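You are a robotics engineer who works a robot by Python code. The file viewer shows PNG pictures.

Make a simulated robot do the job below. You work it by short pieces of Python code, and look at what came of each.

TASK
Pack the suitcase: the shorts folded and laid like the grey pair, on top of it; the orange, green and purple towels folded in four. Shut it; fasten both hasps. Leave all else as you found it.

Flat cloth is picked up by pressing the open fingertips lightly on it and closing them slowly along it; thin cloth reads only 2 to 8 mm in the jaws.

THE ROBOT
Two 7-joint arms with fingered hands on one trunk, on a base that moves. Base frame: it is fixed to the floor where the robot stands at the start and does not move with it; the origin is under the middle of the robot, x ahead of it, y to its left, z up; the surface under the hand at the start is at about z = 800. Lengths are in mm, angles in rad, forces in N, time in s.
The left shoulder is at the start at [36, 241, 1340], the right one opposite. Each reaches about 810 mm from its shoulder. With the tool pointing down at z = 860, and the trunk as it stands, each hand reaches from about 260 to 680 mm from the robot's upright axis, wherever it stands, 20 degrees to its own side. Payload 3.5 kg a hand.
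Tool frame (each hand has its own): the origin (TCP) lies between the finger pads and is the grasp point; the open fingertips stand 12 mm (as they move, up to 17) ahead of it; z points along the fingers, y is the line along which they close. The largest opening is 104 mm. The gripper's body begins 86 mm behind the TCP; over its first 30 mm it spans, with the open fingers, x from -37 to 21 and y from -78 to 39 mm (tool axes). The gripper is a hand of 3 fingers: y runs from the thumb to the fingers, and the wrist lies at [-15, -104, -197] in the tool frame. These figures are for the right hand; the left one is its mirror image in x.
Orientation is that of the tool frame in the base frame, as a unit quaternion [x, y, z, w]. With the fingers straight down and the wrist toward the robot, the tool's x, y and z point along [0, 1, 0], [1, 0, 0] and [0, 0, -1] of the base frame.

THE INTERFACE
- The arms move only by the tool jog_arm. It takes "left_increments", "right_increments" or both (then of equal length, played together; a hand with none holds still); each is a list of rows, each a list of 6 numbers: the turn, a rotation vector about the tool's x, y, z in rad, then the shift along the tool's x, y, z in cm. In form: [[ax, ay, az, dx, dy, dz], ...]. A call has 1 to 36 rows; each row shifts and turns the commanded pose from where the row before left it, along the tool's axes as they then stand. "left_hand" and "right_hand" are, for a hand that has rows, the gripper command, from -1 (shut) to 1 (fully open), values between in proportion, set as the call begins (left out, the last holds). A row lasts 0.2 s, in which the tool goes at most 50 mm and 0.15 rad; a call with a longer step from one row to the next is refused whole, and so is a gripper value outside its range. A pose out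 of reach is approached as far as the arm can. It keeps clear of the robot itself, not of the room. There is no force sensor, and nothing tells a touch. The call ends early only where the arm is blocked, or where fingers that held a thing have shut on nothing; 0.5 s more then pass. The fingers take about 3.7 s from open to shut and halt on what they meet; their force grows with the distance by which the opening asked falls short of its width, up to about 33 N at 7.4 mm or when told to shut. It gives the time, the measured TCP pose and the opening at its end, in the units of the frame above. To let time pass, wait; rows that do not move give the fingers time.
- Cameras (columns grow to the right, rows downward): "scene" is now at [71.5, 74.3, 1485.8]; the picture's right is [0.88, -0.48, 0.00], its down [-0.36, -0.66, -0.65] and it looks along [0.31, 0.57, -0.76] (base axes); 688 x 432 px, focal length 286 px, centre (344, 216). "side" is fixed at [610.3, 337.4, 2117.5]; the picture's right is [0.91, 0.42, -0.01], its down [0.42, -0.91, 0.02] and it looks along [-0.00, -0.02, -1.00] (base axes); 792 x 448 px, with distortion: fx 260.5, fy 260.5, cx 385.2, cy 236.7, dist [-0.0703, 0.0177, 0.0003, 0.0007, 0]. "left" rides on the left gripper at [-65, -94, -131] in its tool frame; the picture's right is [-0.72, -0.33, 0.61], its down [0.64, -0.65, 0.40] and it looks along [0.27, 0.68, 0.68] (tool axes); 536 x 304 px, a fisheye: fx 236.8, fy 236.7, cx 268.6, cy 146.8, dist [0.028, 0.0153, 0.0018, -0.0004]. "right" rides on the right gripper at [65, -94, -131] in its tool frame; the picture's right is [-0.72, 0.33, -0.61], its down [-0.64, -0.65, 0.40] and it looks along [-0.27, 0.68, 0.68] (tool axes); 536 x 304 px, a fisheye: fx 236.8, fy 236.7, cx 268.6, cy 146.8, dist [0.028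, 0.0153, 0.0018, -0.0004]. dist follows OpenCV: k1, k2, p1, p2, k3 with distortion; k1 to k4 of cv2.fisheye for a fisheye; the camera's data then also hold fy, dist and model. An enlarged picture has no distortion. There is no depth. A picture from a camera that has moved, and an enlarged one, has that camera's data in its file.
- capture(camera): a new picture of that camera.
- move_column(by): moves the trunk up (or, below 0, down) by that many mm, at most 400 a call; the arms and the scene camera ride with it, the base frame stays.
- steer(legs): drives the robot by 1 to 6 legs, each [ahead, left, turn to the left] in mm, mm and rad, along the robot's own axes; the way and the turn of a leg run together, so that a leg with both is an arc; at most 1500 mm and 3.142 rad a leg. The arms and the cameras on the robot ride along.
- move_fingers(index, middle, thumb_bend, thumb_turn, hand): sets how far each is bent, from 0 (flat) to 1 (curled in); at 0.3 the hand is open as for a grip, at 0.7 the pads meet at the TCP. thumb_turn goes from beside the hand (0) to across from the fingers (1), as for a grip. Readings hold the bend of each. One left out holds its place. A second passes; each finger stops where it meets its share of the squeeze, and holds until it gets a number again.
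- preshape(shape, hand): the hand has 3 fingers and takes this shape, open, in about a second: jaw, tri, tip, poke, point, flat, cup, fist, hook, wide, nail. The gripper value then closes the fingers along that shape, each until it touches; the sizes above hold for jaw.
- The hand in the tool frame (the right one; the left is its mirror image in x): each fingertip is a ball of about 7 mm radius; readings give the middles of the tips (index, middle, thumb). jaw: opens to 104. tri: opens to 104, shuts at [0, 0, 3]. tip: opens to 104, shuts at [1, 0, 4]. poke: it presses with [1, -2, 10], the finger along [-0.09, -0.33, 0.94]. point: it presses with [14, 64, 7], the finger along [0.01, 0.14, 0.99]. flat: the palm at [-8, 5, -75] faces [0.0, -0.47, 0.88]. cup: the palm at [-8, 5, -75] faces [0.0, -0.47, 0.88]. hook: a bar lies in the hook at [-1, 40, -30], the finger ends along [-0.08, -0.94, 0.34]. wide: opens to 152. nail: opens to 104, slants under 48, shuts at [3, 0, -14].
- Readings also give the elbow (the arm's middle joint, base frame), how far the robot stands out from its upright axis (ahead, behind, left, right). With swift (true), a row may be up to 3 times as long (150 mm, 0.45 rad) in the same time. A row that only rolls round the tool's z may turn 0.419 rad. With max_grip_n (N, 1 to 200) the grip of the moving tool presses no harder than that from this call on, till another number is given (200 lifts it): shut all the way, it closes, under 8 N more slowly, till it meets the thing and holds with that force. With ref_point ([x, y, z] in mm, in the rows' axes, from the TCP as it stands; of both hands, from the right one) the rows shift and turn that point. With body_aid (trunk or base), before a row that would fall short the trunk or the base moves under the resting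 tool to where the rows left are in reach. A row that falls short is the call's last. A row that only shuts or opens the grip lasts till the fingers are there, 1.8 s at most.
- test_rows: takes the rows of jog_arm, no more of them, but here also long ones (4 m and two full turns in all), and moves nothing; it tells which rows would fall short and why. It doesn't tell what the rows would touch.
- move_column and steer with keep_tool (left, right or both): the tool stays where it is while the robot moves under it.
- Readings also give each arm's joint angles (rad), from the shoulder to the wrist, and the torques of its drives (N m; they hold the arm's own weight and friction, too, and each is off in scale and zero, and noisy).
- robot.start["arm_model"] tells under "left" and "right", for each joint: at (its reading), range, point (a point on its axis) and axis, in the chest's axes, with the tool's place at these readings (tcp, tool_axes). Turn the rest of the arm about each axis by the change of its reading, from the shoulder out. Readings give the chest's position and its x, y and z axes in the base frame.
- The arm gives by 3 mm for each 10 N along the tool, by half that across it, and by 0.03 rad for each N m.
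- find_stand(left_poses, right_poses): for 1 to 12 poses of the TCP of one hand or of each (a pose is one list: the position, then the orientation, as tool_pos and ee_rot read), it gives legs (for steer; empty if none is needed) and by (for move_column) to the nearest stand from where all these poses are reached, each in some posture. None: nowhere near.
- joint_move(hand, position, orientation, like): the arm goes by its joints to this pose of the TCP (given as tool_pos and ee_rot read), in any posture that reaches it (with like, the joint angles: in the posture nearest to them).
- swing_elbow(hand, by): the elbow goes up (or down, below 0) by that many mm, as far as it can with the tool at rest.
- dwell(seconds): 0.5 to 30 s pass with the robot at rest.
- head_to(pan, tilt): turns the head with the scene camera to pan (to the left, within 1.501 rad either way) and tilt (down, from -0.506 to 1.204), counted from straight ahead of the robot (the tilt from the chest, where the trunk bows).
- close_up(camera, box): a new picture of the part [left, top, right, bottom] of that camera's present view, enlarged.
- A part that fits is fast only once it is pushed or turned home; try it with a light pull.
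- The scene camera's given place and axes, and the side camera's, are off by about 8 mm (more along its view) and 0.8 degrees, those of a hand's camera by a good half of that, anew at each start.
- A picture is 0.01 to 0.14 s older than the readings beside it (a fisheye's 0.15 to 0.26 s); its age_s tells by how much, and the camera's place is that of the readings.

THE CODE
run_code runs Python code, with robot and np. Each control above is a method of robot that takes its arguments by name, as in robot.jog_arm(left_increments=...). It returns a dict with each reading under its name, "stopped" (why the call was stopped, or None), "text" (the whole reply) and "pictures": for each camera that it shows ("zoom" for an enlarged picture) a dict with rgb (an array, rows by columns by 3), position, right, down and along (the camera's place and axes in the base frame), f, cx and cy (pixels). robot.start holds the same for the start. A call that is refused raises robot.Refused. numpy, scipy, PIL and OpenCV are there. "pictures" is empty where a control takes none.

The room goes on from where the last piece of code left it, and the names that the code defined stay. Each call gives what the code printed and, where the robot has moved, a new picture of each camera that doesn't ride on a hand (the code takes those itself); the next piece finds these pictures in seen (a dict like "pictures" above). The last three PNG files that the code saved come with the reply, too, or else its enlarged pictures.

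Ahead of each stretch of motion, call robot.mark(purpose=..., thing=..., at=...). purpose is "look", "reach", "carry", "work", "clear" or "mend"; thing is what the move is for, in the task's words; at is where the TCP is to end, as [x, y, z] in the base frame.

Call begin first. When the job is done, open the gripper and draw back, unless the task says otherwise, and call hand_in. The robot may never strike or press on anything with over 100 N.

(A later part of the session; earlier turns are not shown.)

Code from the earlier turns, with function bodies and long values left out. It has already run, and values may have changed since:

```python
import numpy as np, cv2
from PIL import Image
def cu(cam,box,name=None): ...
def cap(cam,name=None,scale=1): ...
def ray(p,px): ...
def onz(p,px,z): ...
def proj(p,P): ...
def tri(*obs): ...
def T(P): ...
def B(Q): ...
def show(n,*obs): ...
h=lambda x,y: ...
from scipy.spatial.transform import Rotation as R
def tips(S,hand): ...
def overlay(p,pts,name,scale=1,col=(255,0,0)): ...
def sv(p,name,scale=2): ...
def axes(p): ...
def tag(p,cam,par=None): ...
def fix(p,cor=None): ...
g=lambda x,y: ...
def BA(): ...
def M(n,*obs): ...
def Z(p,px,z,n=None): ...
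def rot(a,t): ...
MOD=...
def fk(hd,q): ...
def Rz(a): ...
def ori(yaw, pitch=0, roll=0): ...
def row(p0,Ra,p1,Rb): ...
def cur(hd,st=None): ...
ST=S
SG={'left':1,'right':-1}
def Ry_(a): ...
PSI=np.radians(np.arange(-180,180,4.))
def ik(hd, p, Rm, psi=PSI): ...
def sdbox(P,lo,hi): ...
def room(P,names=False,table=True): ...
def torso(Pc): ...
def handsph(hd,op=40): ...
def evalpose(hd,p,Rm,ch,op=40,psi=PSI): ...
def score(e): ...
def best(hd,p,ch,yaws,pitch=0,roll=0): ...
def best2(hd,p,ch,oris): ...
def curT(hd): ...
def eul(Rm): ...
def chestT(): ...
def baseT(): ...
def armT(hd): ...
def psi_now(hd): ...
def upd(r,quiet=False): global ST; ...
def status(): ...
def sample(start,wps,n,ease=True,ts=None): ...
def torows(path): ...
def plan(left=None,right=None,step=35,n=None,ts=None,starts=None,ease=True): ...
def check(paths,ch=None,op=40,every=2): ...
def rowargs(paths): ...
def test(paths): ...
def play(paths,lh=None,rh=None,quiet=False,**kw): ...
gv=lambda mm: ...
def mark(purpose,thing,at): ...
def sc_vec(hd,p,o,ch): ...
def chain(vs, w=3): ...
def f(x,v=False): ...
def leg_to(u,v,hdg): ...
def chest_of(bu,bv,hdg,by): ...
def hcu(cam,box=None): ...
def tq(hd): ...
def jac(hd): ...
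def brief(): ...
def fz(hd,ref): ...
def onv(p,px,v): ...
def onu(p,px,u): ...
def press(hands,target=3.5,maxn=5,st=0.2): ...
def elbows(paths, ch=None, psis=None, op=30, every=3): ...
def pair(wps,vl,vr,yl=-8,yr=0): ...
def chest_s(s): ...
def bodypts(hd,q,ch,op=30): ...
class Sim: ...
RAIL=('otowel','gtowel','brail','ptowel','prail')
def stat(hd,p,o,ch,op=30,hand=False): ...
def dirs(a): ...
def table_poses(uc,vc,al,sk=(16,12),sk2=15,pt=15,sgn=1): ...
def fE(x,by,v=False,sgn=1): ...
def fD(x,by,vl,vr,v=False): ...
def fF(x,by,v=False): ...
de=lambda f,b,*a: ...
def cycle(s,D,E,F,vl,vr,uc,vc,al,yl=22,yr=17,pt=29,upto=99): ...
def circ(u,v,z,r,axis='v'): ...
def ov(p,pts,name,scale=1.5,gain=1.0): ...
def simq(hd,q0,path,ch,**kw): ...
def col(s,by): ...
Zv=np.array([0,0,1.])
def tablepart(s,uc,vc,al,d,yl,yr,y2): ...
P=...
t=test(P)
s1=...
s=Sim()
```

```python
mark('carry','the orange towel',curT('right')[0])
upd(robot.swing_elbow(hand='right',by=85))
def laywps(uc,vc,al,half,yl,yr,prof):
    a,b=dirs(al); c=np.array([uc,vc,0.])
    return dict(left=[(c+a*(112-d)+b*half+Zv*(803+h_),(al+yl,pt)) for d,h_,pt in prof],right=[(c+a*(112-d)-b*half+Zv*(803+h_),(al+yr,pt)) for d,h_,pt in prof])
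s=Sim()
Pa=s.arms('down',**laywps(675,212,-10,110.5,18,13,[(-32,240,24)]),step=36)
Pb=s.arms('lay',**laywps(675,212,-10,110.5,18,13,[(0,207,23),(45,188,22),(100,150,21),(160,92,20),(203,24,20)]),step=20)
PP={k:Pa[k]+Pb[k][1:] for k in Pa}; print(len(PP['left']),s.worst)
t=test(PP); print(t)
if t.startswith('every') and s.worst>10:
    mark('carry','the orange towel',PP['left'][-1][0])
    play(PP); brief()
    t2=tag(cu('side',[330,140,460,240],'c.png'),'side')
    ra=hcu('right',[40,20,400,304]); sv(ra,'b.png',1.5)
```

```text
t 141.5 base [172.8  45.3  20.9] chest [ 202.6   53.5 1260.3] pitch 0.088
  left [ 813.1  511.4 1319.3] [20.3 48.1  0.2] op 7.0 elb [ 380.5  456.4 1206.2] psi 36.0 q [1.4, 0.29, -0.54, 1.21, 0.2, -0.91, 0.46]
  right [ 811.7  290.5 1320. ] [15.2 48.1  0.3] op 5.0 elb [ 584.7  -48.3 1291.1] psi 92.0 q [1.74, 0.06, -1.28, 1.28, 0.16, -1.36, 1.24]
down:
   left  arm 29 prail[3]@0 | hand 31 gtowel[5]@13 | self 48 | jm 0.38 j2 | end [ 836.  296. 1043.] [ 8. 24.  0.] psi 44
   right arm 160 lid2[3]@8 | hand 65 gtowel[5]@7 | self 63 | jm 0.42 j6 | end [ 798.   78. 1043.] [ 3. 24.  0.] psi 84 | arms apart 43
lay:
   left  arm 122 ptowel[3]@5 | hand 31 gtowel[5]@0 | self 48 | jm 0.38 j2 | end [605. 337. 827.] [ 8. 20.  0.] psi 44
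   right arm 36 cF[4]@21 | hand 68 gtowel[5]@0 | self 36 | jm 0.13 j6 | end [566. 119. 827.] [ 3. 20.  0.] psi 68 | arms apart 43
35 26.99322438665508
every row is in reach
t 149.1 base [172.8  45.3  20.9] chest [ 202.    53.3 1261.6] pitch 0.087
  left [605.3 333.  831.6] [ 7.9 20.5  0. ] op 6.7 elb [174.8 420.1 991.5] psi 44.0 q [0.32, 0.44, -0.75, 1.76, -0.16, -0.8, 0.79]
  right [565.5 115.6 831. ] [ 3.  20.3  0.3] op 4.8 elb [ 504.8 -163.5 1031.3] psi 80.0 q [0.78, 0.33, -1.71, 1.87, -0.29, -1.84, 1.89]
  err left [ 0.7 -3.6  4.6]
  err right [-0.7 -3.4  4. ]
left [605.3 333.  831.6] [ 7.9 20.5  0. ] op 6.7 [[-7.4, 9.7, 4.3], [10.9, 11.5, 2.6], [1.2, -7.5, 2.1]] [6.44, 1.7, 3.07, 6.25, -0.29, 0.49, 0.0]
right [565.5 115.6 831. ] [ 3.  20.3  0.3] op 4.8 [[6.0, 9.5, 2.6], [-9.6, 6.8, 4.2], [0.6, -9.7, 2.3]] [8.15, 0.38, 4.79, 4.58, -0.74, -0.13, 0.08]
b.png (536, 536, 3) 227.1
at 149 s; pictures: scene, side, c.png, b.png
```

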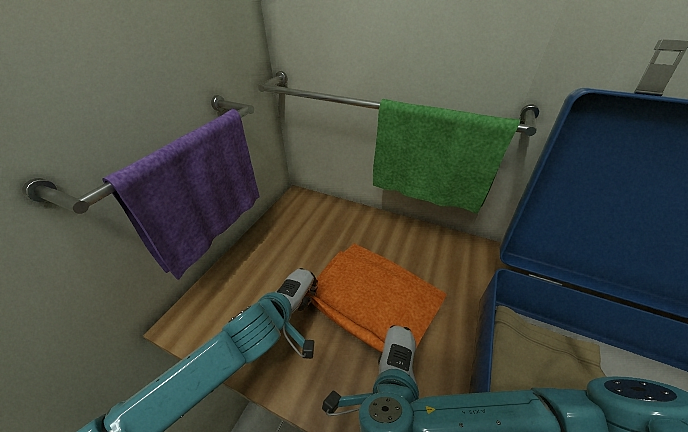

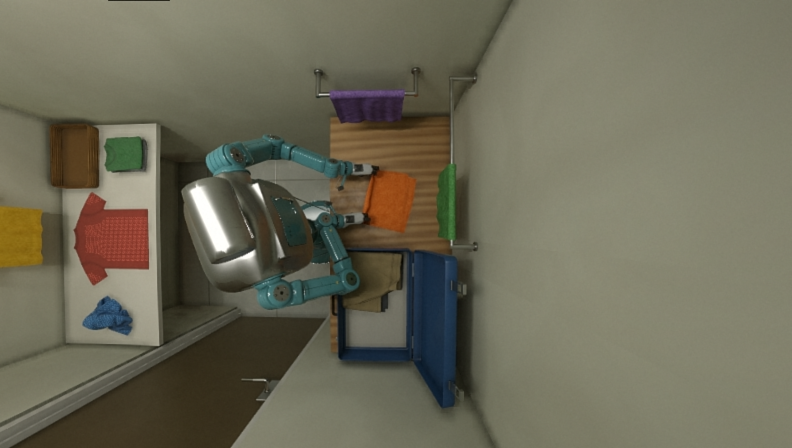

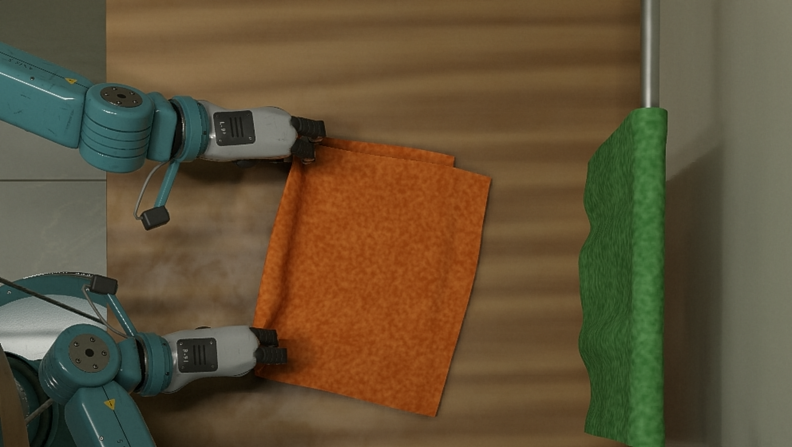

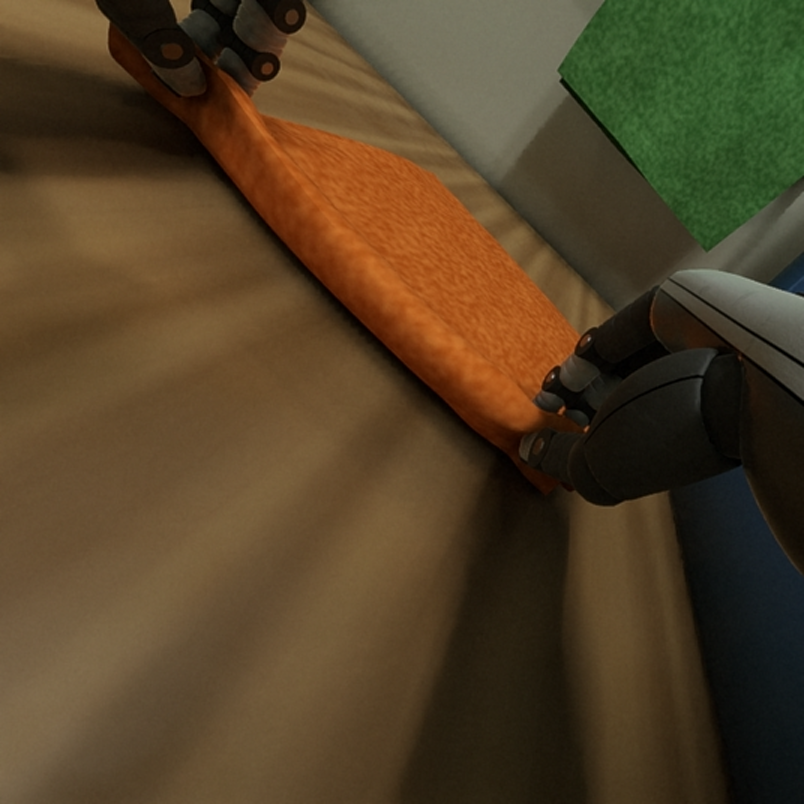

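```python
a,b=dirs(-10); pL=curT('left')[0]; pR=curT('right')[0]
s=Sim()
P=s.arms('rel',[(pL+Zv*8-a*3,(6,12)),(pL+Zv*12-b*22-a*4,(2,-3))],[(pR+Zv*8-a*3,(2,12)),(pR+Zv*12+b*14-a*4,(0,-3))],n=9,op=56)
t=test(P); print(t)
if t.startswith('every'):
    mark('clear','the orange towel',P['left'][-1][0])
    play(P,lh=gv(56),rh=gv(56)); brief()
    t2=tag(cu('side',[345,155,435,240],'c.png'),'side')
    ra=hcu('right',[40,20,400,304]); sv(ra,'b.png',1.5)
    s1=tag(cu('scene',[280,230,460,380],'a.png'),'scene')
```

```text
rel:
   left  arm 129 table[6]@0 | hand 150 ptowel[0]@3 | self 92 | jm 0.72 j4 | end [598. 312. 843.] [ 2. -3.  0.] psi 48
   right arm 46 cL[5]@0 | hand 93 cL[0]@0 | self 40 | jm 0.17 j6 | end [564. 130. 843.] [ 0. -3.  0.] psi 68 | arms apart 12
every row is in reach
t 151.4 base [172.8  45.3  20.9] chest [ 202.2   53.4 1261.3] pitch 0.088
  left [598.5 308.4 847.7] [ 1.9 -2.6  0.1] op 55.0 elb [ 248.4  432.8 1020.2] psi 48.00000000000001 q [0.6, 0.4, -0.84, 1.71, 0.35, -1.24, 0.53]
  right [565.5 126.4 846. ] [-0.1 -2.4 -0.1] op 55.7 elb [ 520.6 -163.7 1045.5] psi 72.0 q [0.83, 0.35, -1.43, 1.9, 0.18, -1.78, 1.74]
  err left [ 1.  -3.7  4.1]
  err right [ 1.4 -3.7  3. ]
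left [598.5 308.4 847.7] [ 1.9 -2.6  0.1] op 55.0 [[-6.5, 35.2, 4.4], [10.9, 35.3, 4.1], [-0.2, -36.2, 3.3]] [8.37, -0.34, 3.63, 5.35, -0.15, 0.37, 0.0]
right [565.5 126.4 846. ] [-0.1 -2.4 -0.1] op 55.7 [[6.1, 34.8, 4.6], [-11.4, 35.5, 4.4], [0.1, -36.0, 2.5]] [10.11, -0.14, 5.01, 4.34, -0.67, -0.04, 0.13]
b.png (536, 536, 3) 227.1
at 151 s; pictures: scene, side, c.png, b.png, a.png
```

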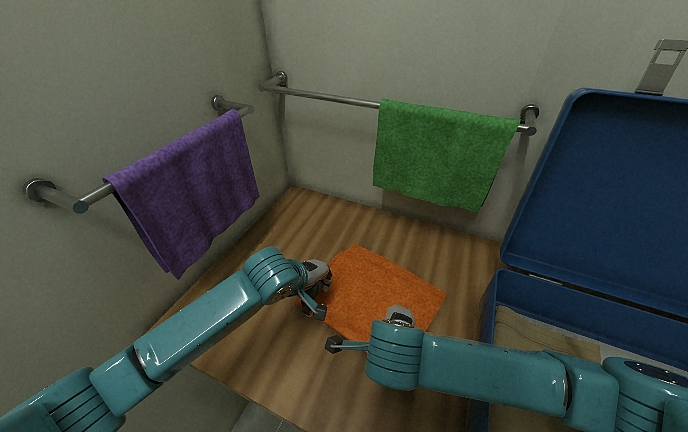

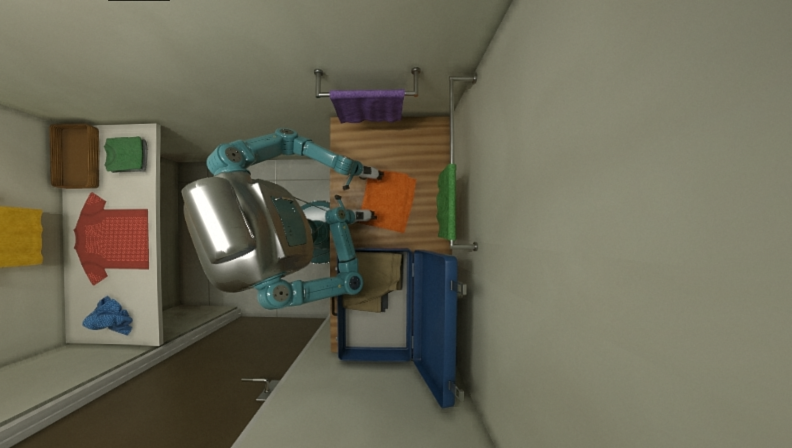

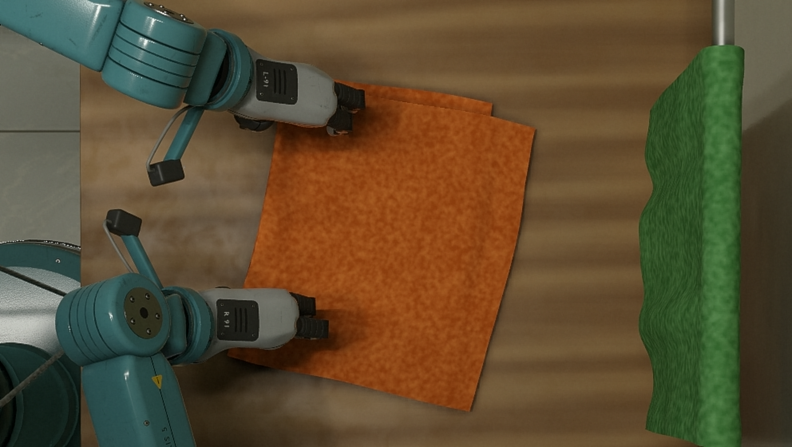

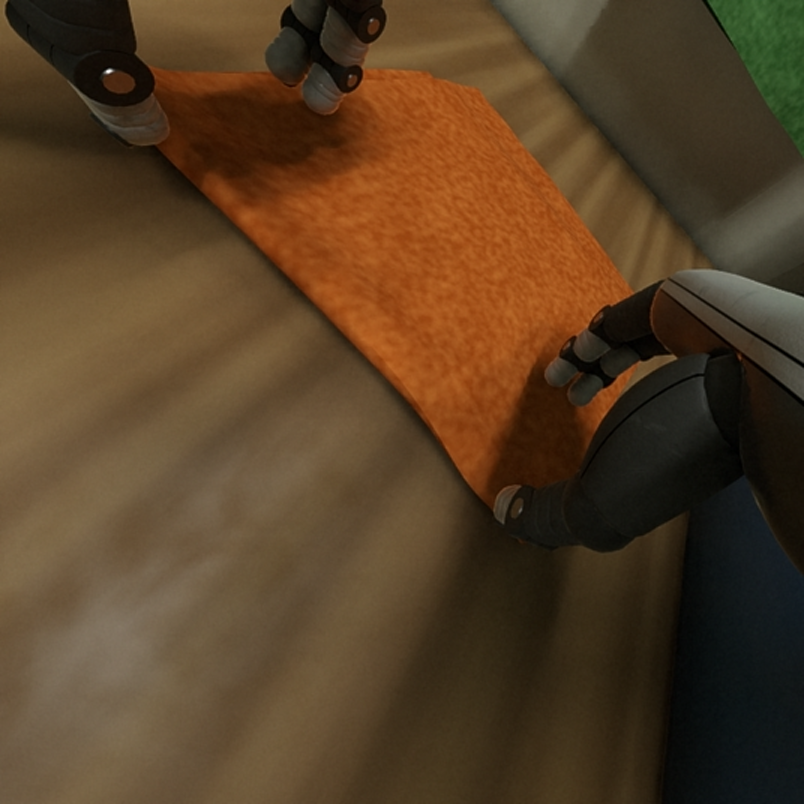

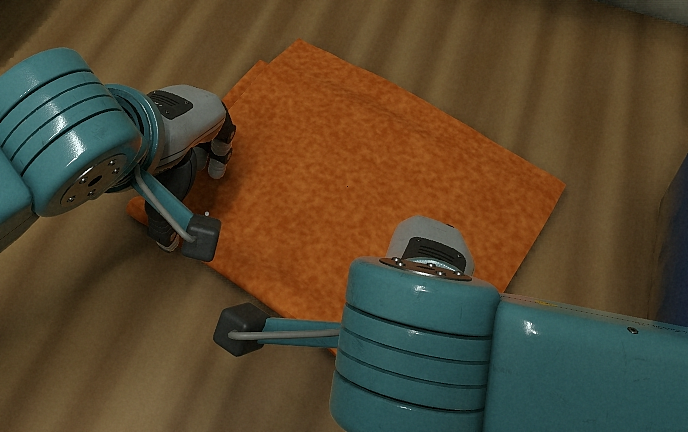

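```python
def _init(s):
    s.q={hd:np.array(ST[hd+'_joint angles']) for hd in MOD}; s.b=baseT(); s.by=ST['chest position'][2]-1341; s.worst=999; s.v=True
    c0,R0_=chest_of(*s.b,s.by); c,Rc=chestT(); Rc=R.from_matrix(Rc).as_matrix(); s.dc=R0_.T@(c-c0); s.dR=R0_.T@Rc; s.fresh=True
def _ch(s,b=None):
    b=s.b if b is None else b; c,Rc=chest_of(b[0],b[1],b[2],s.by); return c+Rc@s.dc,Rc@s.dR
Sim.__init__=_init; Sim.ch=_ch
s=Sim(); print(s.pose('left')[0]-curT('left')[0],s.pose('right')[0]-curT('right')[0])
for n,px in dict(botL=(492,103),topL=(536,129),topR=(471,411),foldR=(228,356),foldM=(258,235),foldL=(277,130),sideLb=(370,85),sideLt=(375,97)).items(): Z(t2,px,809,n)
M('topL',(t2,(536,129)),(s1,(302,39)),(ra,g(479,89))); M('topR',(t2,(471,411)),(s1,(567,186))); M('botL',(t2,(492,103)),(s1,(259,60)),(ra,g(429,72)))
Z(s1,(130,205),818,'fold L corner')
s2=tag(cu('scene',[340,235,455,330]),'scene'); Image.fromarray(np.clip((s2['rgb'].astype(float)-30)*2,0,255).astype(np.uint8)).save('a.png')
t3=tag(cu('side',[385,165,425,240]),'side'); Image.fromarray(cv2.GaussianBlur(np.clip((t3['rgb'].astype(float)-40)*2.2,0,255).astype(np.uint8),(0,0),2)).save('b.png')
```

```text
[0.2 0.3 0.3] [ 0.1 -0.3 -0.1]
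botL [779.  334.1 809. ]
topL [820.9 309.3 809. ]
topR [760.   40.7 809. ]
foldR [526.8  93.  809. ]
foldM [555.7 208.9 809. ]
foldL [573.9 308.9 809. ]
sideLb [662.7 351.5 809. ]
sideLt [667.5 340.1 809. ]
topL [820.9 309.1 807.3] [0.6, 2.0, 1.5]
topR [760.2  40.  803.6] [0.7, 0.7]
botL [778.8 334.7 807.3] [0.4, 0.4, 0.5]
fold L corner [587.3 360.9 818. ]
at 151 s; pictures: a.png, b.png
```

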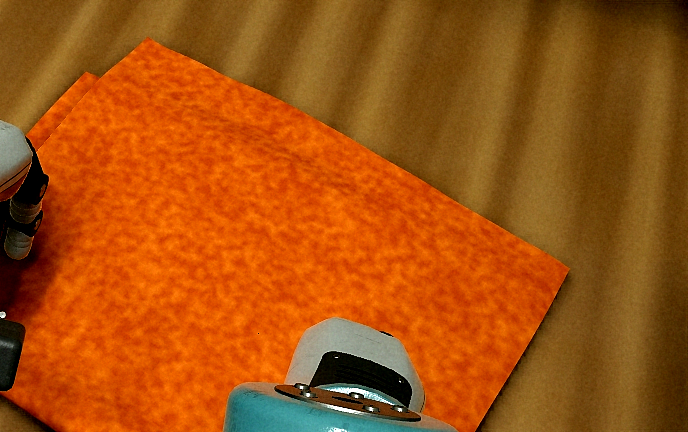

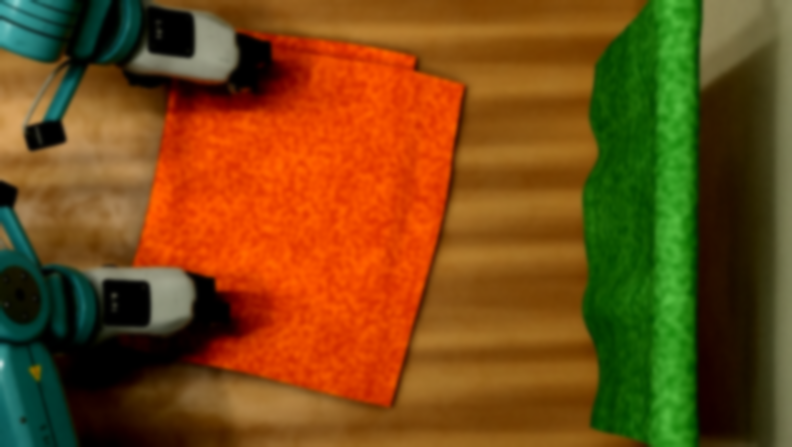

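```python
a,b=dirs(-12)
pL=np.array([600,305,0.]); pR=np.array([564,126,0.])
s=Sim()
P=s.arms('touch',[(pL+Zv*820.5,(2,-6))],[(pR+Zv*820.5,(0,-6))],n=4,op=56)
P2=s.arms('brush',[(pL-a*42+Zv*820.5,(2,-6))],[(pR-a*27+Zv*820.5,(0,-6))],n=6,op=56)
PP={k:P[k]+P2[k][1:] for k in P}
t=test(PP); print(t)
if t.startswith('every'):
    mark('work','the orange towel',PP['left'][-1][0])
    play(PP); brief()
    t2=tag(cu('side',[345,155,435,240],'c.png'),'side')
    s1=tag(cu('scene',[280,230,460,380],'a.png'),'scene')
```

```text
touch:
   left  arm 134 ptowel[5]@0 | hand 167 ptowel[0]@0 | self 85 | jm 0.76 j2 | end [600. 305. 820.] [ 2. -6.  0.] psi 48
   right arm 79 cL[4]@4 | hand 116 cL[0]@4 | self 84 | jm 0.22 j6 | end [564. 126. 820.] [ 0. -6.  0.] psi 72 | arms apart 11
brush:
   left  arm 136 ptowel[5]@2 | hand 161 ptowel[0]@6 | self 85 | jm 0.75 j4 | end [559. 314. 820.] [ 2. -6.  0.] psi 48
   right arm 74 cL[4]@6 | hand 116 cL[0]@0 | self 78 | jm 0.26 j6 | end [537. 132. 820.] [ 0. -6.  0.] psi 72 | arms apart 6
every row is in reach
t 154.0 base [172.8  45.3  20.9] chest [ 202.1   53.1 1261.4] pitch 0.087
  left [558.6 312.5 821. ] [ 1.9 -5.9 -0. ] op 56.3 elb [ 220.9  442.3 1015.2] psi 52.0 q [0.53, 0.47, -0.86, 1.77, 0.36, -1.23, 0.56]
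  right [538.4 131.9 820.9] [-0.1 -5.4  0.2] op 55.8 elb [ 507.8 -158.  1033.7] psi 68.0 q [0.78, 0.31, -1.46, 1.86, 0.18, -1.75, 1.77]
  err left [-0.3 -1.2  0.5]
  err right [0.8 0.3 0.4]
left [558.6 312.5 821. ] [ 1.9 -5.9 -0. ] op 56.3 [[-6.5, 35.2, 4.4], [10.9, 35.3, 4.1], [-0.2, -36.2, 3.3]] [6.5, 2.26, 2.77, 4.29, -0.03, -0.12, -0.03]
right [538.4 131.9 820.9] [-0.1 -5.4  0.2] op 55.8 [[6.1, 34.8, 4.6], [-9.6, 34.9, 4.0], [0.1, -36.0, 2.5]] [8.01, -0.64, 4.1, 4.23, 0.08, 0.06, 0.03]
at 154 s; pictures: scene, side, c.png, a.png
```

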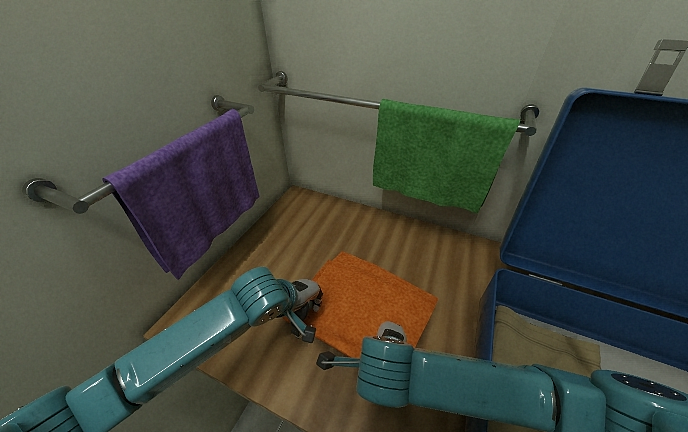

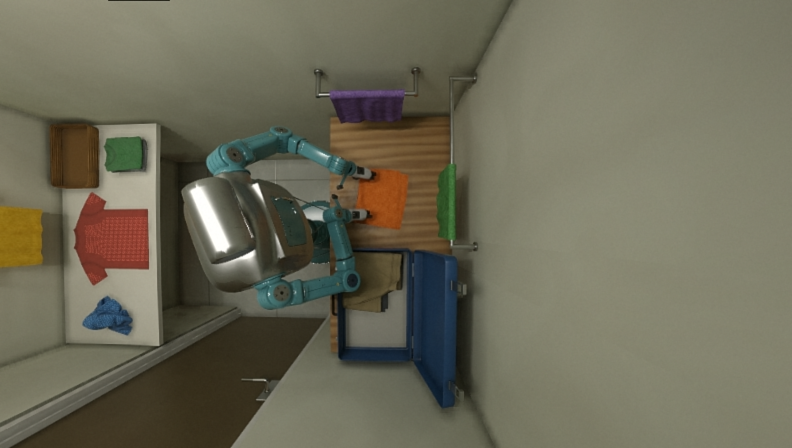

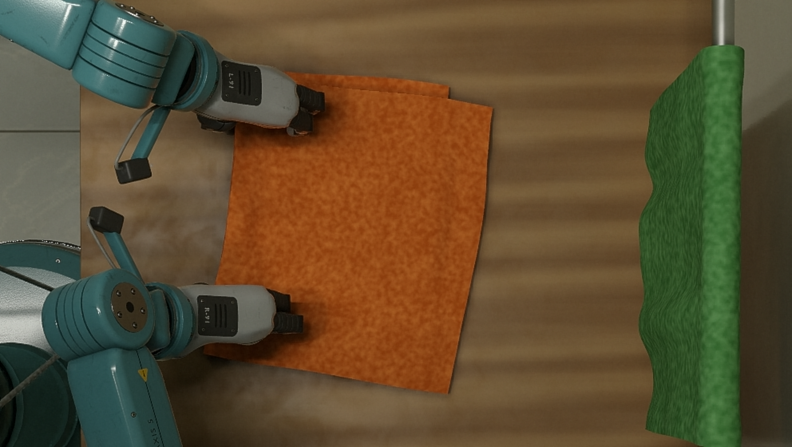

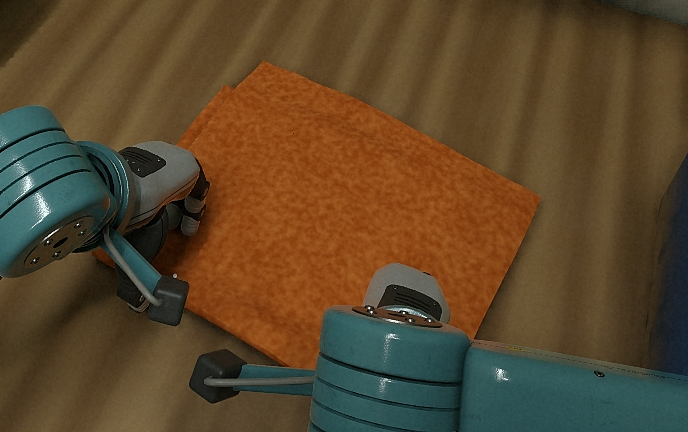

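```python
pL=curT('left')[0]*[1,1,0]; pR=curT('right')[0]*[1,1,0]; a,b=dirs(-7)
s=Sim()
P=s.arms('brush',[(pL-a*6+Zv*826,(2,-6)),(pL-a*52+Zv*826,(3,-6))],[(pR-a*6+Zv*826,(0,-6)),(pR-a*45+Zv*826,(0,-6))],n=8,op=56,ts=[0,.25,1])
t=test(P); print(t)
if t.startswith('every'):
    mark('mend','the orange towel',P['left'][-1][0])
    play(P); brief()
    t2=tag(cu('side',[345,155,435,240],'c.png'),'side')
    ra=hcu('right',[40,20,400,304]); sv(ra,'b.png',1.5)
```

```text
brush:
   left  arm 118 wallL[3]@8 | hand 157 ptowel[0]@8 | self 101 | jm 0.54 j4 | end [507. 319. 826.] [ 3. -6.  0.] psi 52
   right arm 66 cF[3]@7 | hand 121 cL[0]@0 | self 56 | jm 0.16 j6 | end [494. 137. 826.] [ 0. -6.  0.] psi 72 | arms apart 1
every row is in reach
t 156.1 base [172.8  45.3  20.9] chest [ 202.2   53.4 1261.4] pitch 0.088
  left [507.  319.4 826. ] [ 3.  -5.9  0. ] op 56.3 elb [ 176.   461.2 1016.4] psi 52.0 q [0.4, 0.59, -0.83, 1.97, 0.32, -1.27, 0.63]
  right [494.  137.4 825.6] [-0.1 -6.4  0.2] op 55.7 elb [ 495.  -145.4 1023.4] psi 68.0 q [0.74, 0.26, -1.5, 1.92, 0.16, -1.85, 1.83]
  err left [0.  0.5 0. ]
  err right [ 0.2 -0.1 -0.4]
left [507.  319.4 826. ] [ 3.  -5.9  0. ] op 56.3 [[-6.5, 35.2, 4.4], [10.9, 35.3, 4.1], [-0.2, -36.2, 3.3]] [6.04, 2.79, 3.31, 5.67, -0.2, 0.27, 0.01]
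right [494.  137.4 825.6] [-0.1 -6.4  0.2] op 55.7 [[6.1, 34.8, 4.6], [-10.9, 35.7, 3.9], [0.1, -36.0, 2.5]] [8.17, -0.86, 4.77, 4.97, -0.55, -0.15, 0.08]
b.png (536, 536, 3) 227.1
at 156 s; pictures: scene, side, c.png, b.png
```

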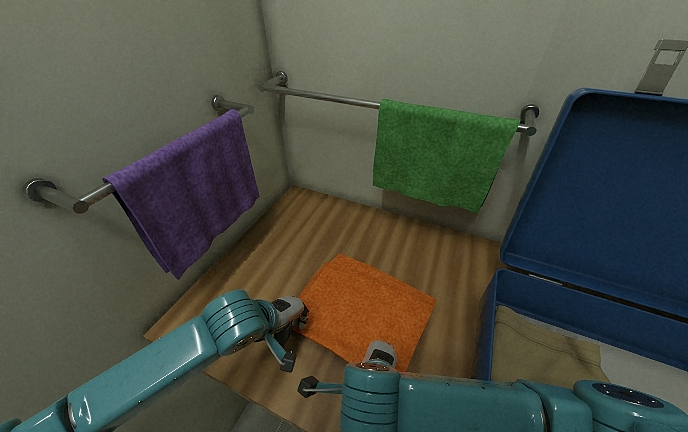

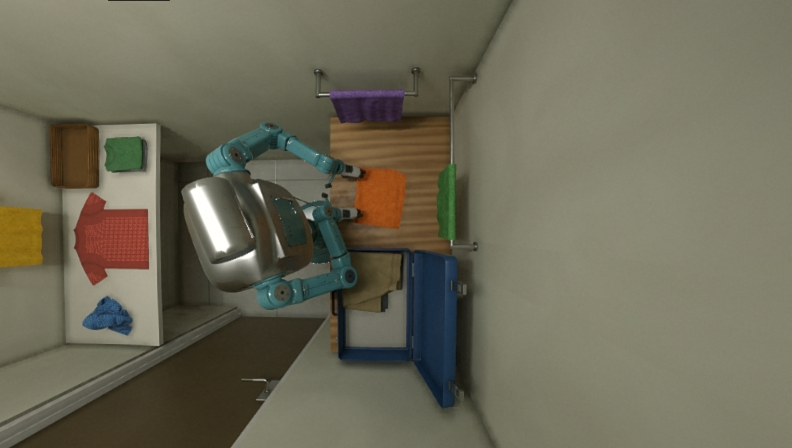

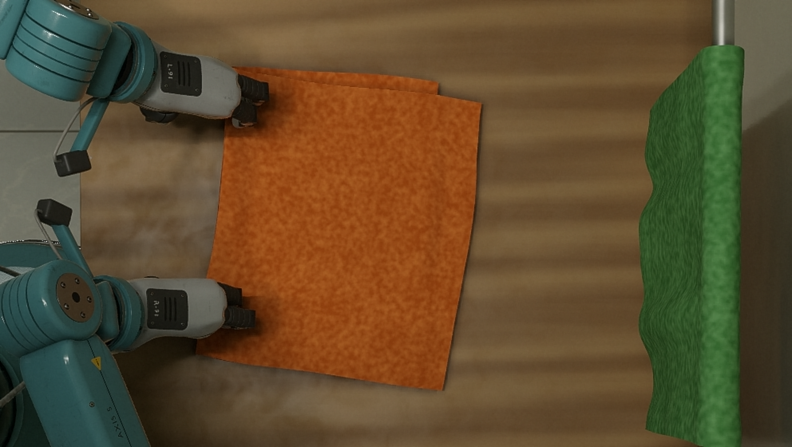

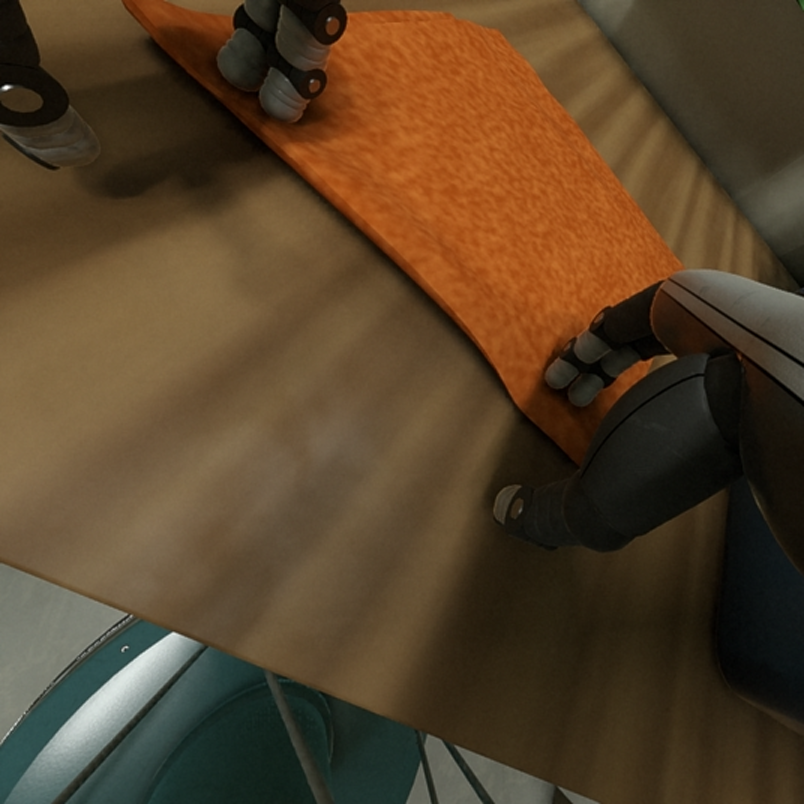

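```python
for n,px in dict(botL=(439,81),topedge_at=(439,94),topL=(482,102),topR=(444,390),foldR=(196,352),foldM=(216,235),foldL=(224,130),sideLb=(330,72),sideLt=(330,85)).items(): Z(t2,px,807,n)
s=Sim()
P=s.arms('to',[((600,335,860),(-3,0)),((690,352,845),(-5,-3)),((688,353,819),(-5,-5))],[((530,200,860),(25,0)),((552,285,845),(48,-3)),((552,287,821),(48,-6))],op=56)
P2=s.arms('pull',None,[((512,292,821),(48,-6))],op=56)
```

```text
botL [728.5 355.5 807. ]
topedge_at [728.6 343.2 807. ]
topL [769.6 335.5 807. ]
topR [734.2  60.8 807. ]
foldR [495.7  96.9 807. ]
foldM [515.1 209.1 807. ]
foldL [522.8 309.4 807. ]
sideLb [624.4 364.4 807. ]
sideLt [624.4 352.  807. ]
to:
   left  arm 89 ptowel[4]@9 | hand 115 ptowel[0]@11 | self 74 | jm 0.54 j4 | end [688. 353. 819.] [-5. -5.  0.] psi 52
   right arm 62 cF[3]@0 | hand 129 cL[0]@0 | self 44 | jm 0.16 j6 | end [552. 287. 821.] [48. -6.  0.] psi 84 | arms apart 2
pull:
   left  arm 93 ptowel[4]@0 | hand 115 ptowel[0]@0 | self 74 | jm 0.64 j2 | end [688. 353. 819.] [-5. -5.  0.] psi 52
   right arm 103 cL[3]@2 | hand 209 ptowel[3]@2 | self 37 | jm 0.39 j2 | end [512. 292. 821.] [48. -6.  0.] psi 84 | arms apart 15
at 156 s; pictures: none, as the robot has not moved
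```

```python
s=Sim()
P=s.arms('to',[((600,345,852),(-3,-3)),((681,362,826),(-5,-5))],[((520,185,850),(22,-3)),((552,275,828),(48,-6))],op=56,step=28)
t=test(P); print(t)
if t.startswith('every'):
    mark('mend','the orange towel',P['left'][-1][0])
    play(P); print(T(tips(ST,'left')[0]),T(tips(ST,'right')[0]),T(tips(ST,'right')[1]))
    la=hcu('left',[220,90,340,200]); p0=T(tips(ST,'left')[0]); ov(la,[B((p0[0],p0[1]+d,805)) for d in (-10,-5,0,5,10)],'a.png')
    t2=tag(cu('side',[345,155,435,240],'c.png'),'side')
```

```text
to:
   left  arm 87 ptowel[5]@8 | hand 106 ptowel[0]@10 | self 79 | jm 0.54 j4 | end [681. 362. 826.] [-5. -5.  0.] psi 48
   right arm 62 cF[3]@0 | hand 129 cL[0]@0 | self 51 | jm 0.16 j6 | end [552. 275. 828.] [48. -6.  0.] psi 84 | arms apart 2
every row is in reach
t 158.6 base [172.8  45.3  20.9] chest [ 201.9   53.3 1261.7] pitch 0.087
  left [681.5 361.8 826.9] [-4.9 -4.8 -0.3] op 56.3 elb [ 319.   418.8 1059.6] psi 48.00000000000001 q [0.85, 0.27, -0.84, 1.11, 0.64, -0.99, 0.12]
  right [552.1 274.4 827.2] [47.9 -6.2 -0.3] op 55.7 elb [ 533.6  -70.6 1083.5] psi 80.0 q [1.03, 0.07, -1.56, 1.43, 0.49, -1.15, 1.04]
  err left [ 0.5 -0.2  0.9]
  err right [ 0.1 -0.6 -0.8]
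[715.5 352.3 819.6] [570.5 303.8 818.8] [583.7 293.1 819.5]
at 159 s; pictures: scene, side, a.png, c.png
```

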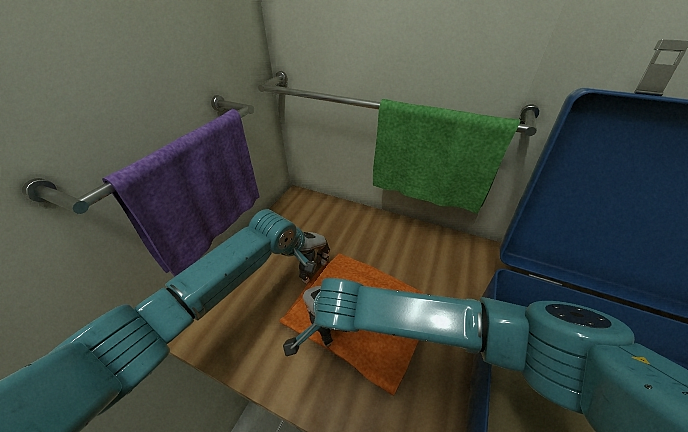

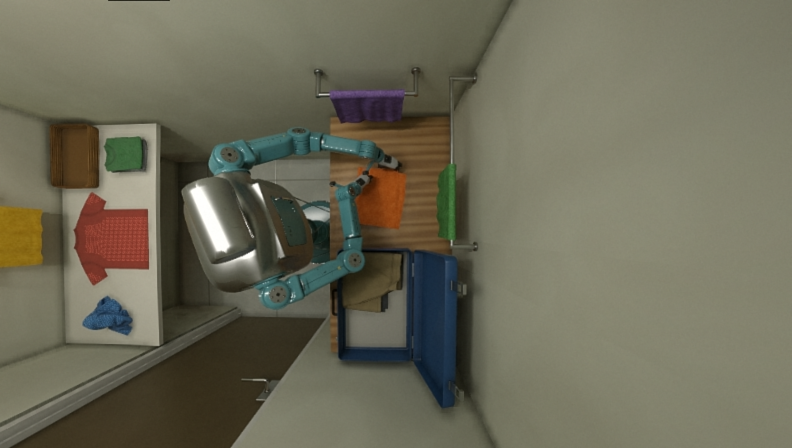

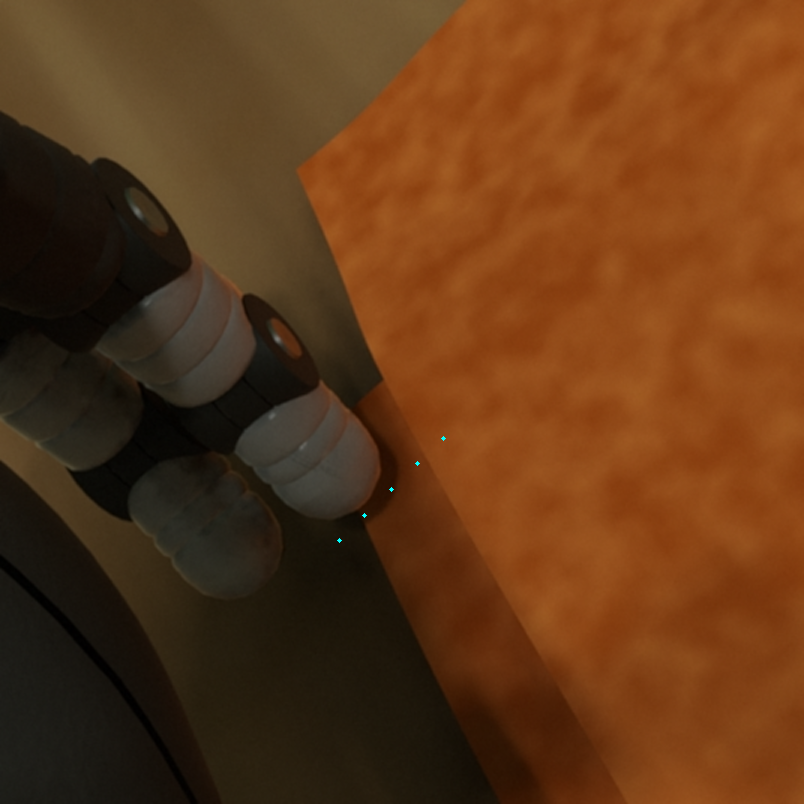

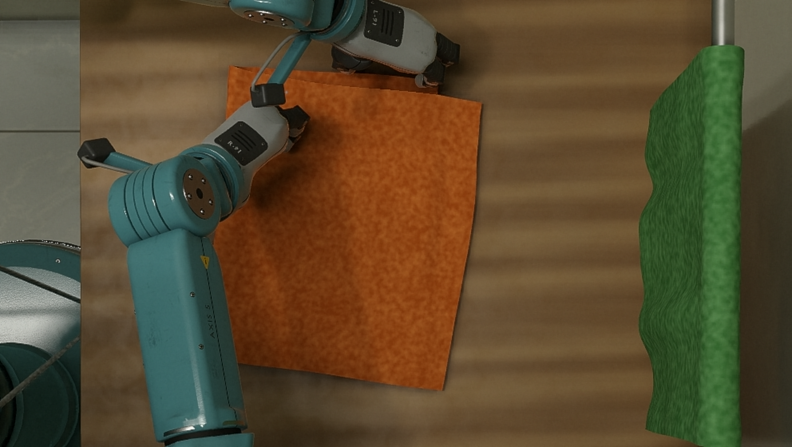

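```python
P=plan(left=[((680.5,362,815),(-5,-5))],right=[((552,275,821),(48,-6))],n=3)
P2=plan(left=[((680.5,362,815),(-5,-5))],right=[((516,278,821),(48,-6))],n=7,starts={k:v[-1] for k,v in P.items()})
PP={k:P[k]+[P[k][-1]]+P2[k][1:] for k in P}
mark('mend','the orange towel',(516,278,821))
play(PP); brief()
la=hcu('left',[220,60,400,220]); sv(la,'a.png',1.5)
t2=tag(cu('side',[345,155,435,240],'c.png'),'side')
```

```text
t 161.3 base [172.8  45.3  20.9] chest [ 201.5   53.1 1261.7] pitch 0.087
  left [681.2 362.3 817.3] [-4.8 -4.6  0.1] op 55.8 elb [ 318.5  415.6 1057.5] psi 48.00000000000001 q [0.84, 0.26, -0.84, 1.08, 0.63, -0.96, 0.12]
  right [515.9 277.4 821.5] [48.2 -5.8  0.1] op 56.2 elb [ 521.6  -67.8 1070.9] psi 80.0 q [0.98, 0.05, -1.58, 1.49, 0.42, -1.2, 1.11]
  err left [0.7 0.3 2.3]
  err right [-0.1 -0.6  0.5]
left [681.2 362.3 817.3] [-4.8 -4.6  0.1] op 55.8 [[-6.2, 33.9, 5.7], [10.9, 35.3, 4.1], [-0.2, -36.2, 3.3]] [8.2, 0.22, 2.21, 3.94, -0.02, 0.09, -0.02]
right [515.9 277.4 821.5] [48.2 -5.8  0.1] op 56.2 [[6.1, 34.8, 4.6], [-10.9, 35.7, 3.9], [0.1, -36.0, 2.5]] [10.12, -1.79, 5.15, 3.68, 0.22, 0.36, -0.01]
a.png (536, 536, 3) 624.5
at 161 s; pictures: scene, side, a.png, c.png
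```

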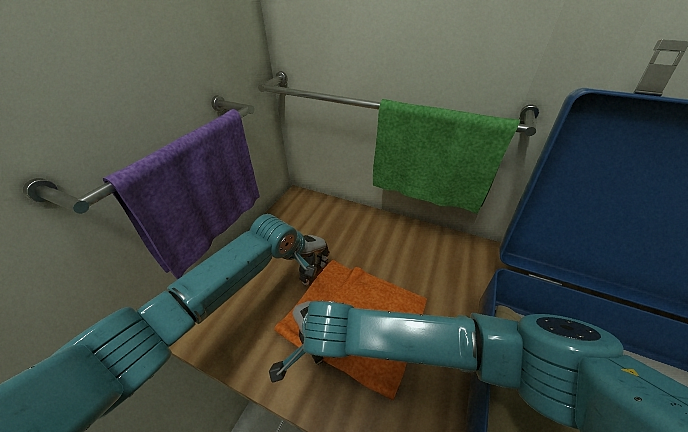

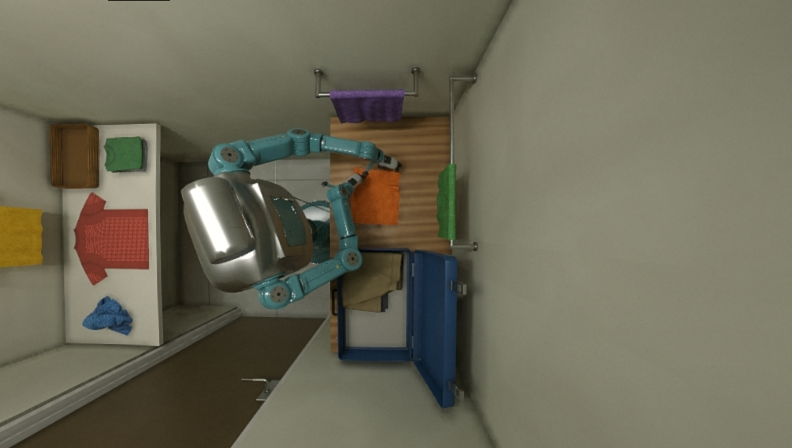

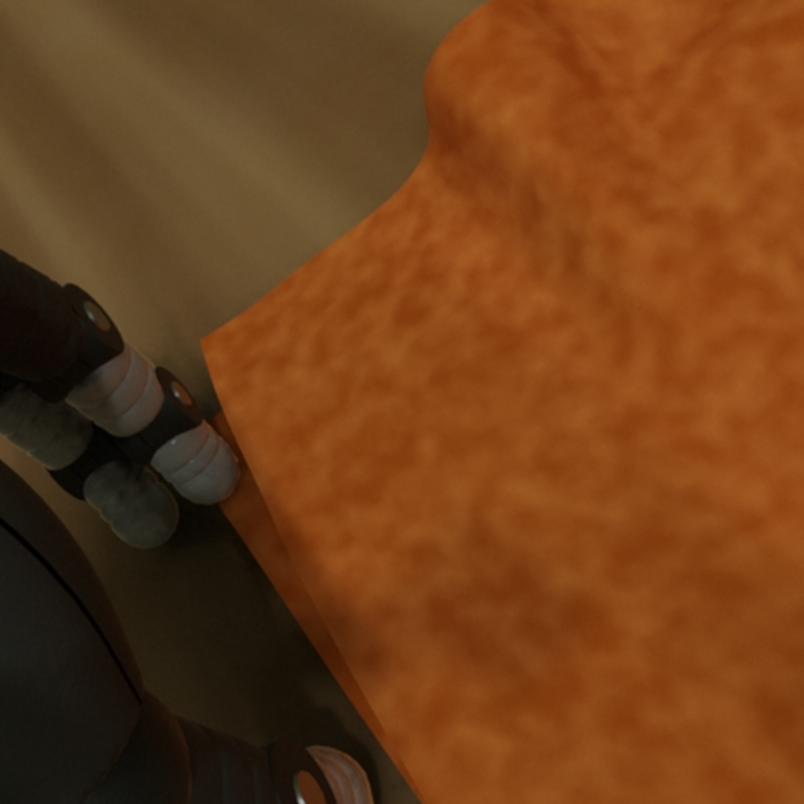

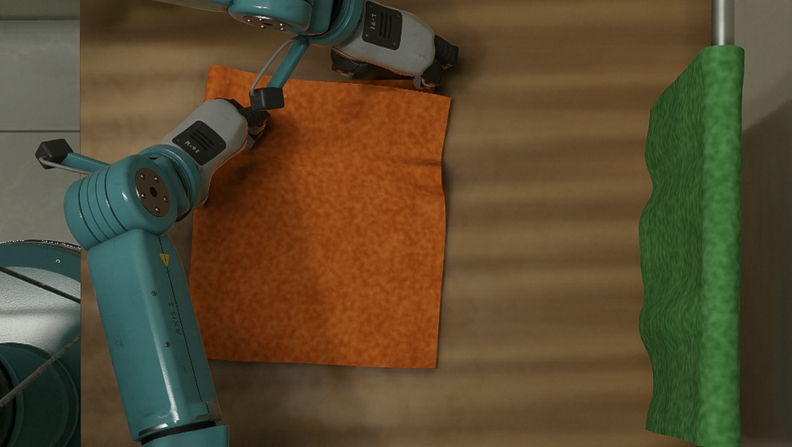

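```python
for n,px in dict(topL=(451,98),topR=(437,368),foldL=(211,65),foldM=(193,240),sideR=(215,360)).items(): Z(t2,px,808,n)
for y2 in (62,70):
  s=Sim()
  P=s.arms('pinch2',[((660,372,862),(5,-2)),((560,345,870),(35,0)),((528,262,858),(y2-8,0)),((528,229,836),(y2,0))],[((535,255,858),(48,-3)),((650,175,866),(52,0)),((698,200,856),(y2-4,0)),((698,221,836),(y2,0))],op=66,ts=[0,.2,.55,.82,1],step=30)
  s.arms('dn',[((528,229,815),(y2,0))],[((698,221,815),(y2,0))],op=66)
  print(test(P))
```

```text
topL [740.  339.2 808. ]
topR [727.4  81.8 808. ]
foldL [510.5 371.2 808. ]
foldM [493.1 204.2 808. ]
sideR [514.2  89.2 808. ]
pinch2:
   left  arm 85 ptowel[5]@4 | hand 103 ptowel[0]@3 | self 3 | jm 0.14 j6 | end [528. 229. 836.] [62.  0. -0.] psi 28
   right arm 99 cL[3]@0 | hand 135 cL[0]@12 | self 44 | jm 0.45 j2 | end [698. 221. 836.] [62.  0.  0.] psi 88 | arms apart 19
dn:
   left  arm 152 table[4]@1 | hand 124 cL[9]@1 | self 3 | jm 0.14 j6 | end [528. 229. 815.] [62.  0. -0.] psi 28
   right arm 105 cL[5]@1 | hand 150 cL[0]@1 | self 84 | jm 0.67 j2 | end [698. 221. 815.] [62.  0.  0.] psi 88 | arms apart 28
every row is in reach
pinch2:
   left  arm 85 ptowel[5]@4 | hand 103 ptowel[0]@3 | self -9 | jm 0.08 j6 | end [528. 229. 836.] [70.  0. -0.] psi 24
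   right arm 99 cL[3]@0 | hand 134 cL[0]@12 | self 44 | jm 0.45 j2 | end [698. 221. 836.] [70.  0.  0.] psi 88 | arms apart 7
dn:
   left  arm 149 cL[6]@1 | hand 127 cL[9]@1 | self -9 | jm 0.08 j6 | end [528. 229. 815.] [70.  0. -0.] psi 28
   right arm 105 cL[5]@1 | hand 148 cL[0]@1 | self 84 | jm 0.66 j2 | end [698. 221. 815.] [70.  0.  0.] psi 88 | arms apart 12
every row is in reach
at 161 s; pictures: scene, side
```

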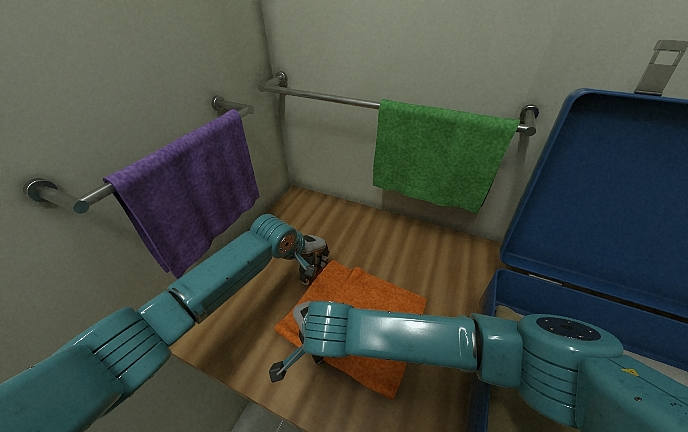

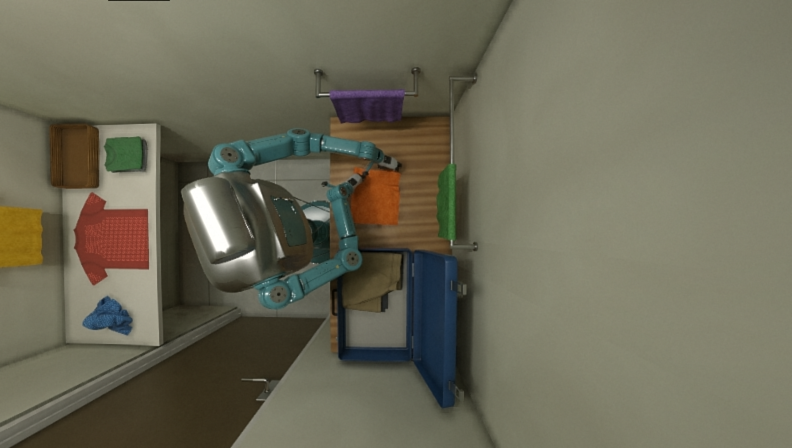

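```python
PSW={'left':np.radians([40,60]),'right':np.radians([70,95])}
def fP(x,pL,pR,yl,yr,v=False):
    ch=chest_of(*x,-80); m=[stat('left',(*pL,815),(yl,0),ch,60,True),stat('right',(*pR,815),(yr,0),ch,60,True),stat('left',(*pL,950),(yl,10),ch),stat('right',(*pR,950),(yr,10),ch)]
    if v: print(np.array(x),np.array(m))
    return -min(min(m),45)+0.01*np.hypot(x[0]-173,x[1]-45)+0.05*abs(x[2]-21)
x=de(fP,[(60,243),(-200,150),(0,65)],(528,229),(698,221),80,92); fP(x,(528,229),(698,221),80,92,True)
for x in ((150,-20,35),(130,0,30),(170,-60,40),(150,-40,30)): fP(x,(528,229),(698,221),80,92,True)
```

```text
[ 202.8 -199.6   50.6] [25.1 39.  24.7 68.3]
[150 -20  35] [  4.5  95.  -31.7  90.1]
[130   0  30] [  6.   49.2 -35.4 103.3]
[170 -60  40] [  9.9  88.2 -23.1  78.6]
[150 -40  30] [ 25.7  22.5 -38.5  97.8]
at 161 s; pictures: none, as the robot has not moved
```

```python
G=(195,-180,48); s=Sim()
l=s.rel(G,(528,229,850),(79,0)); r_=s.rel(G,(698,221,850),(93,0))
P=s.arms('pre',[((668,368,858),(3,-2)),((620,335,868),(28,0)),l],[((535,250,858),(48,-3)),((680,160,868),(56,0)),r_],op=66,ts=[0,.22,.6,1],step=32)
s.base('toG',G)
s.arms('dn',[((528,229,815),(79,0))],[((698,221,815),(93,0))],op=66)
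s.arms('up',[((528,229,960),(79,8))],[((698,221,960),(93,8))])
t=test(P); print(t,s.worst)
```

```text
pre:
   left  arm 87 ptowel[5]@4 | hand 105 ptowel[0]@2 | self 11 | jm 0.30 j2 | end [656. 258. 850.] [52.  0.  0.] psi 36
   right arm 63 lid1[6]@22 | hand 65 gtowel[0]@22 | self 44 | jm 0.37 j4 | end [803. 173. 850.] [66.  0.  0.] psi 80 | arms apart 17
toG:
   left  arm 163 cL[5]@14 | hand 144 cL[9]@14 | self 11 | jm 0.30 j2 | end [528. 229. 850.] [79.  0.  0.] psi 36
   right arm 63 lid1[6]@0 | hand 65 gtowel[0]@0 | self 80 | jm 0.37 j4 | end [698. 221. 850.] [93.  0.  0.] psi 80 | arms apart 17
dn:
   left  arm 143 cL[6]@1 | hand 132 cL[9]@1 | self 11 | jm 0.31 j2 | end [528. 229. 815.] [79.  0.  0.] psi 40
   right arm 93 lid1[5]@0 | hand 132 cL[9]@1 | self 59 | jm 0.07 j4 | end [698. 221. 815.] [93.  0.  0.] psi 72 | arms apart 17
up:
   left  arm 143 cL[6]@0 | hand 132 cL[9]@0 | self 12 | jm 0.14 j6 | end [528. 229. 960.] [79.  8.  0.] psi 40
   right arm 75 lid2[5]@6 | hand 132 cL[9]@0 | self 59 | jm 0.07 j4 | end [698. 221. 960.] [93.  8.  0.] psi 80 | arms apart 17
every row is in reach 14.089205521269744
at 161 s; pictures: scene, side
```

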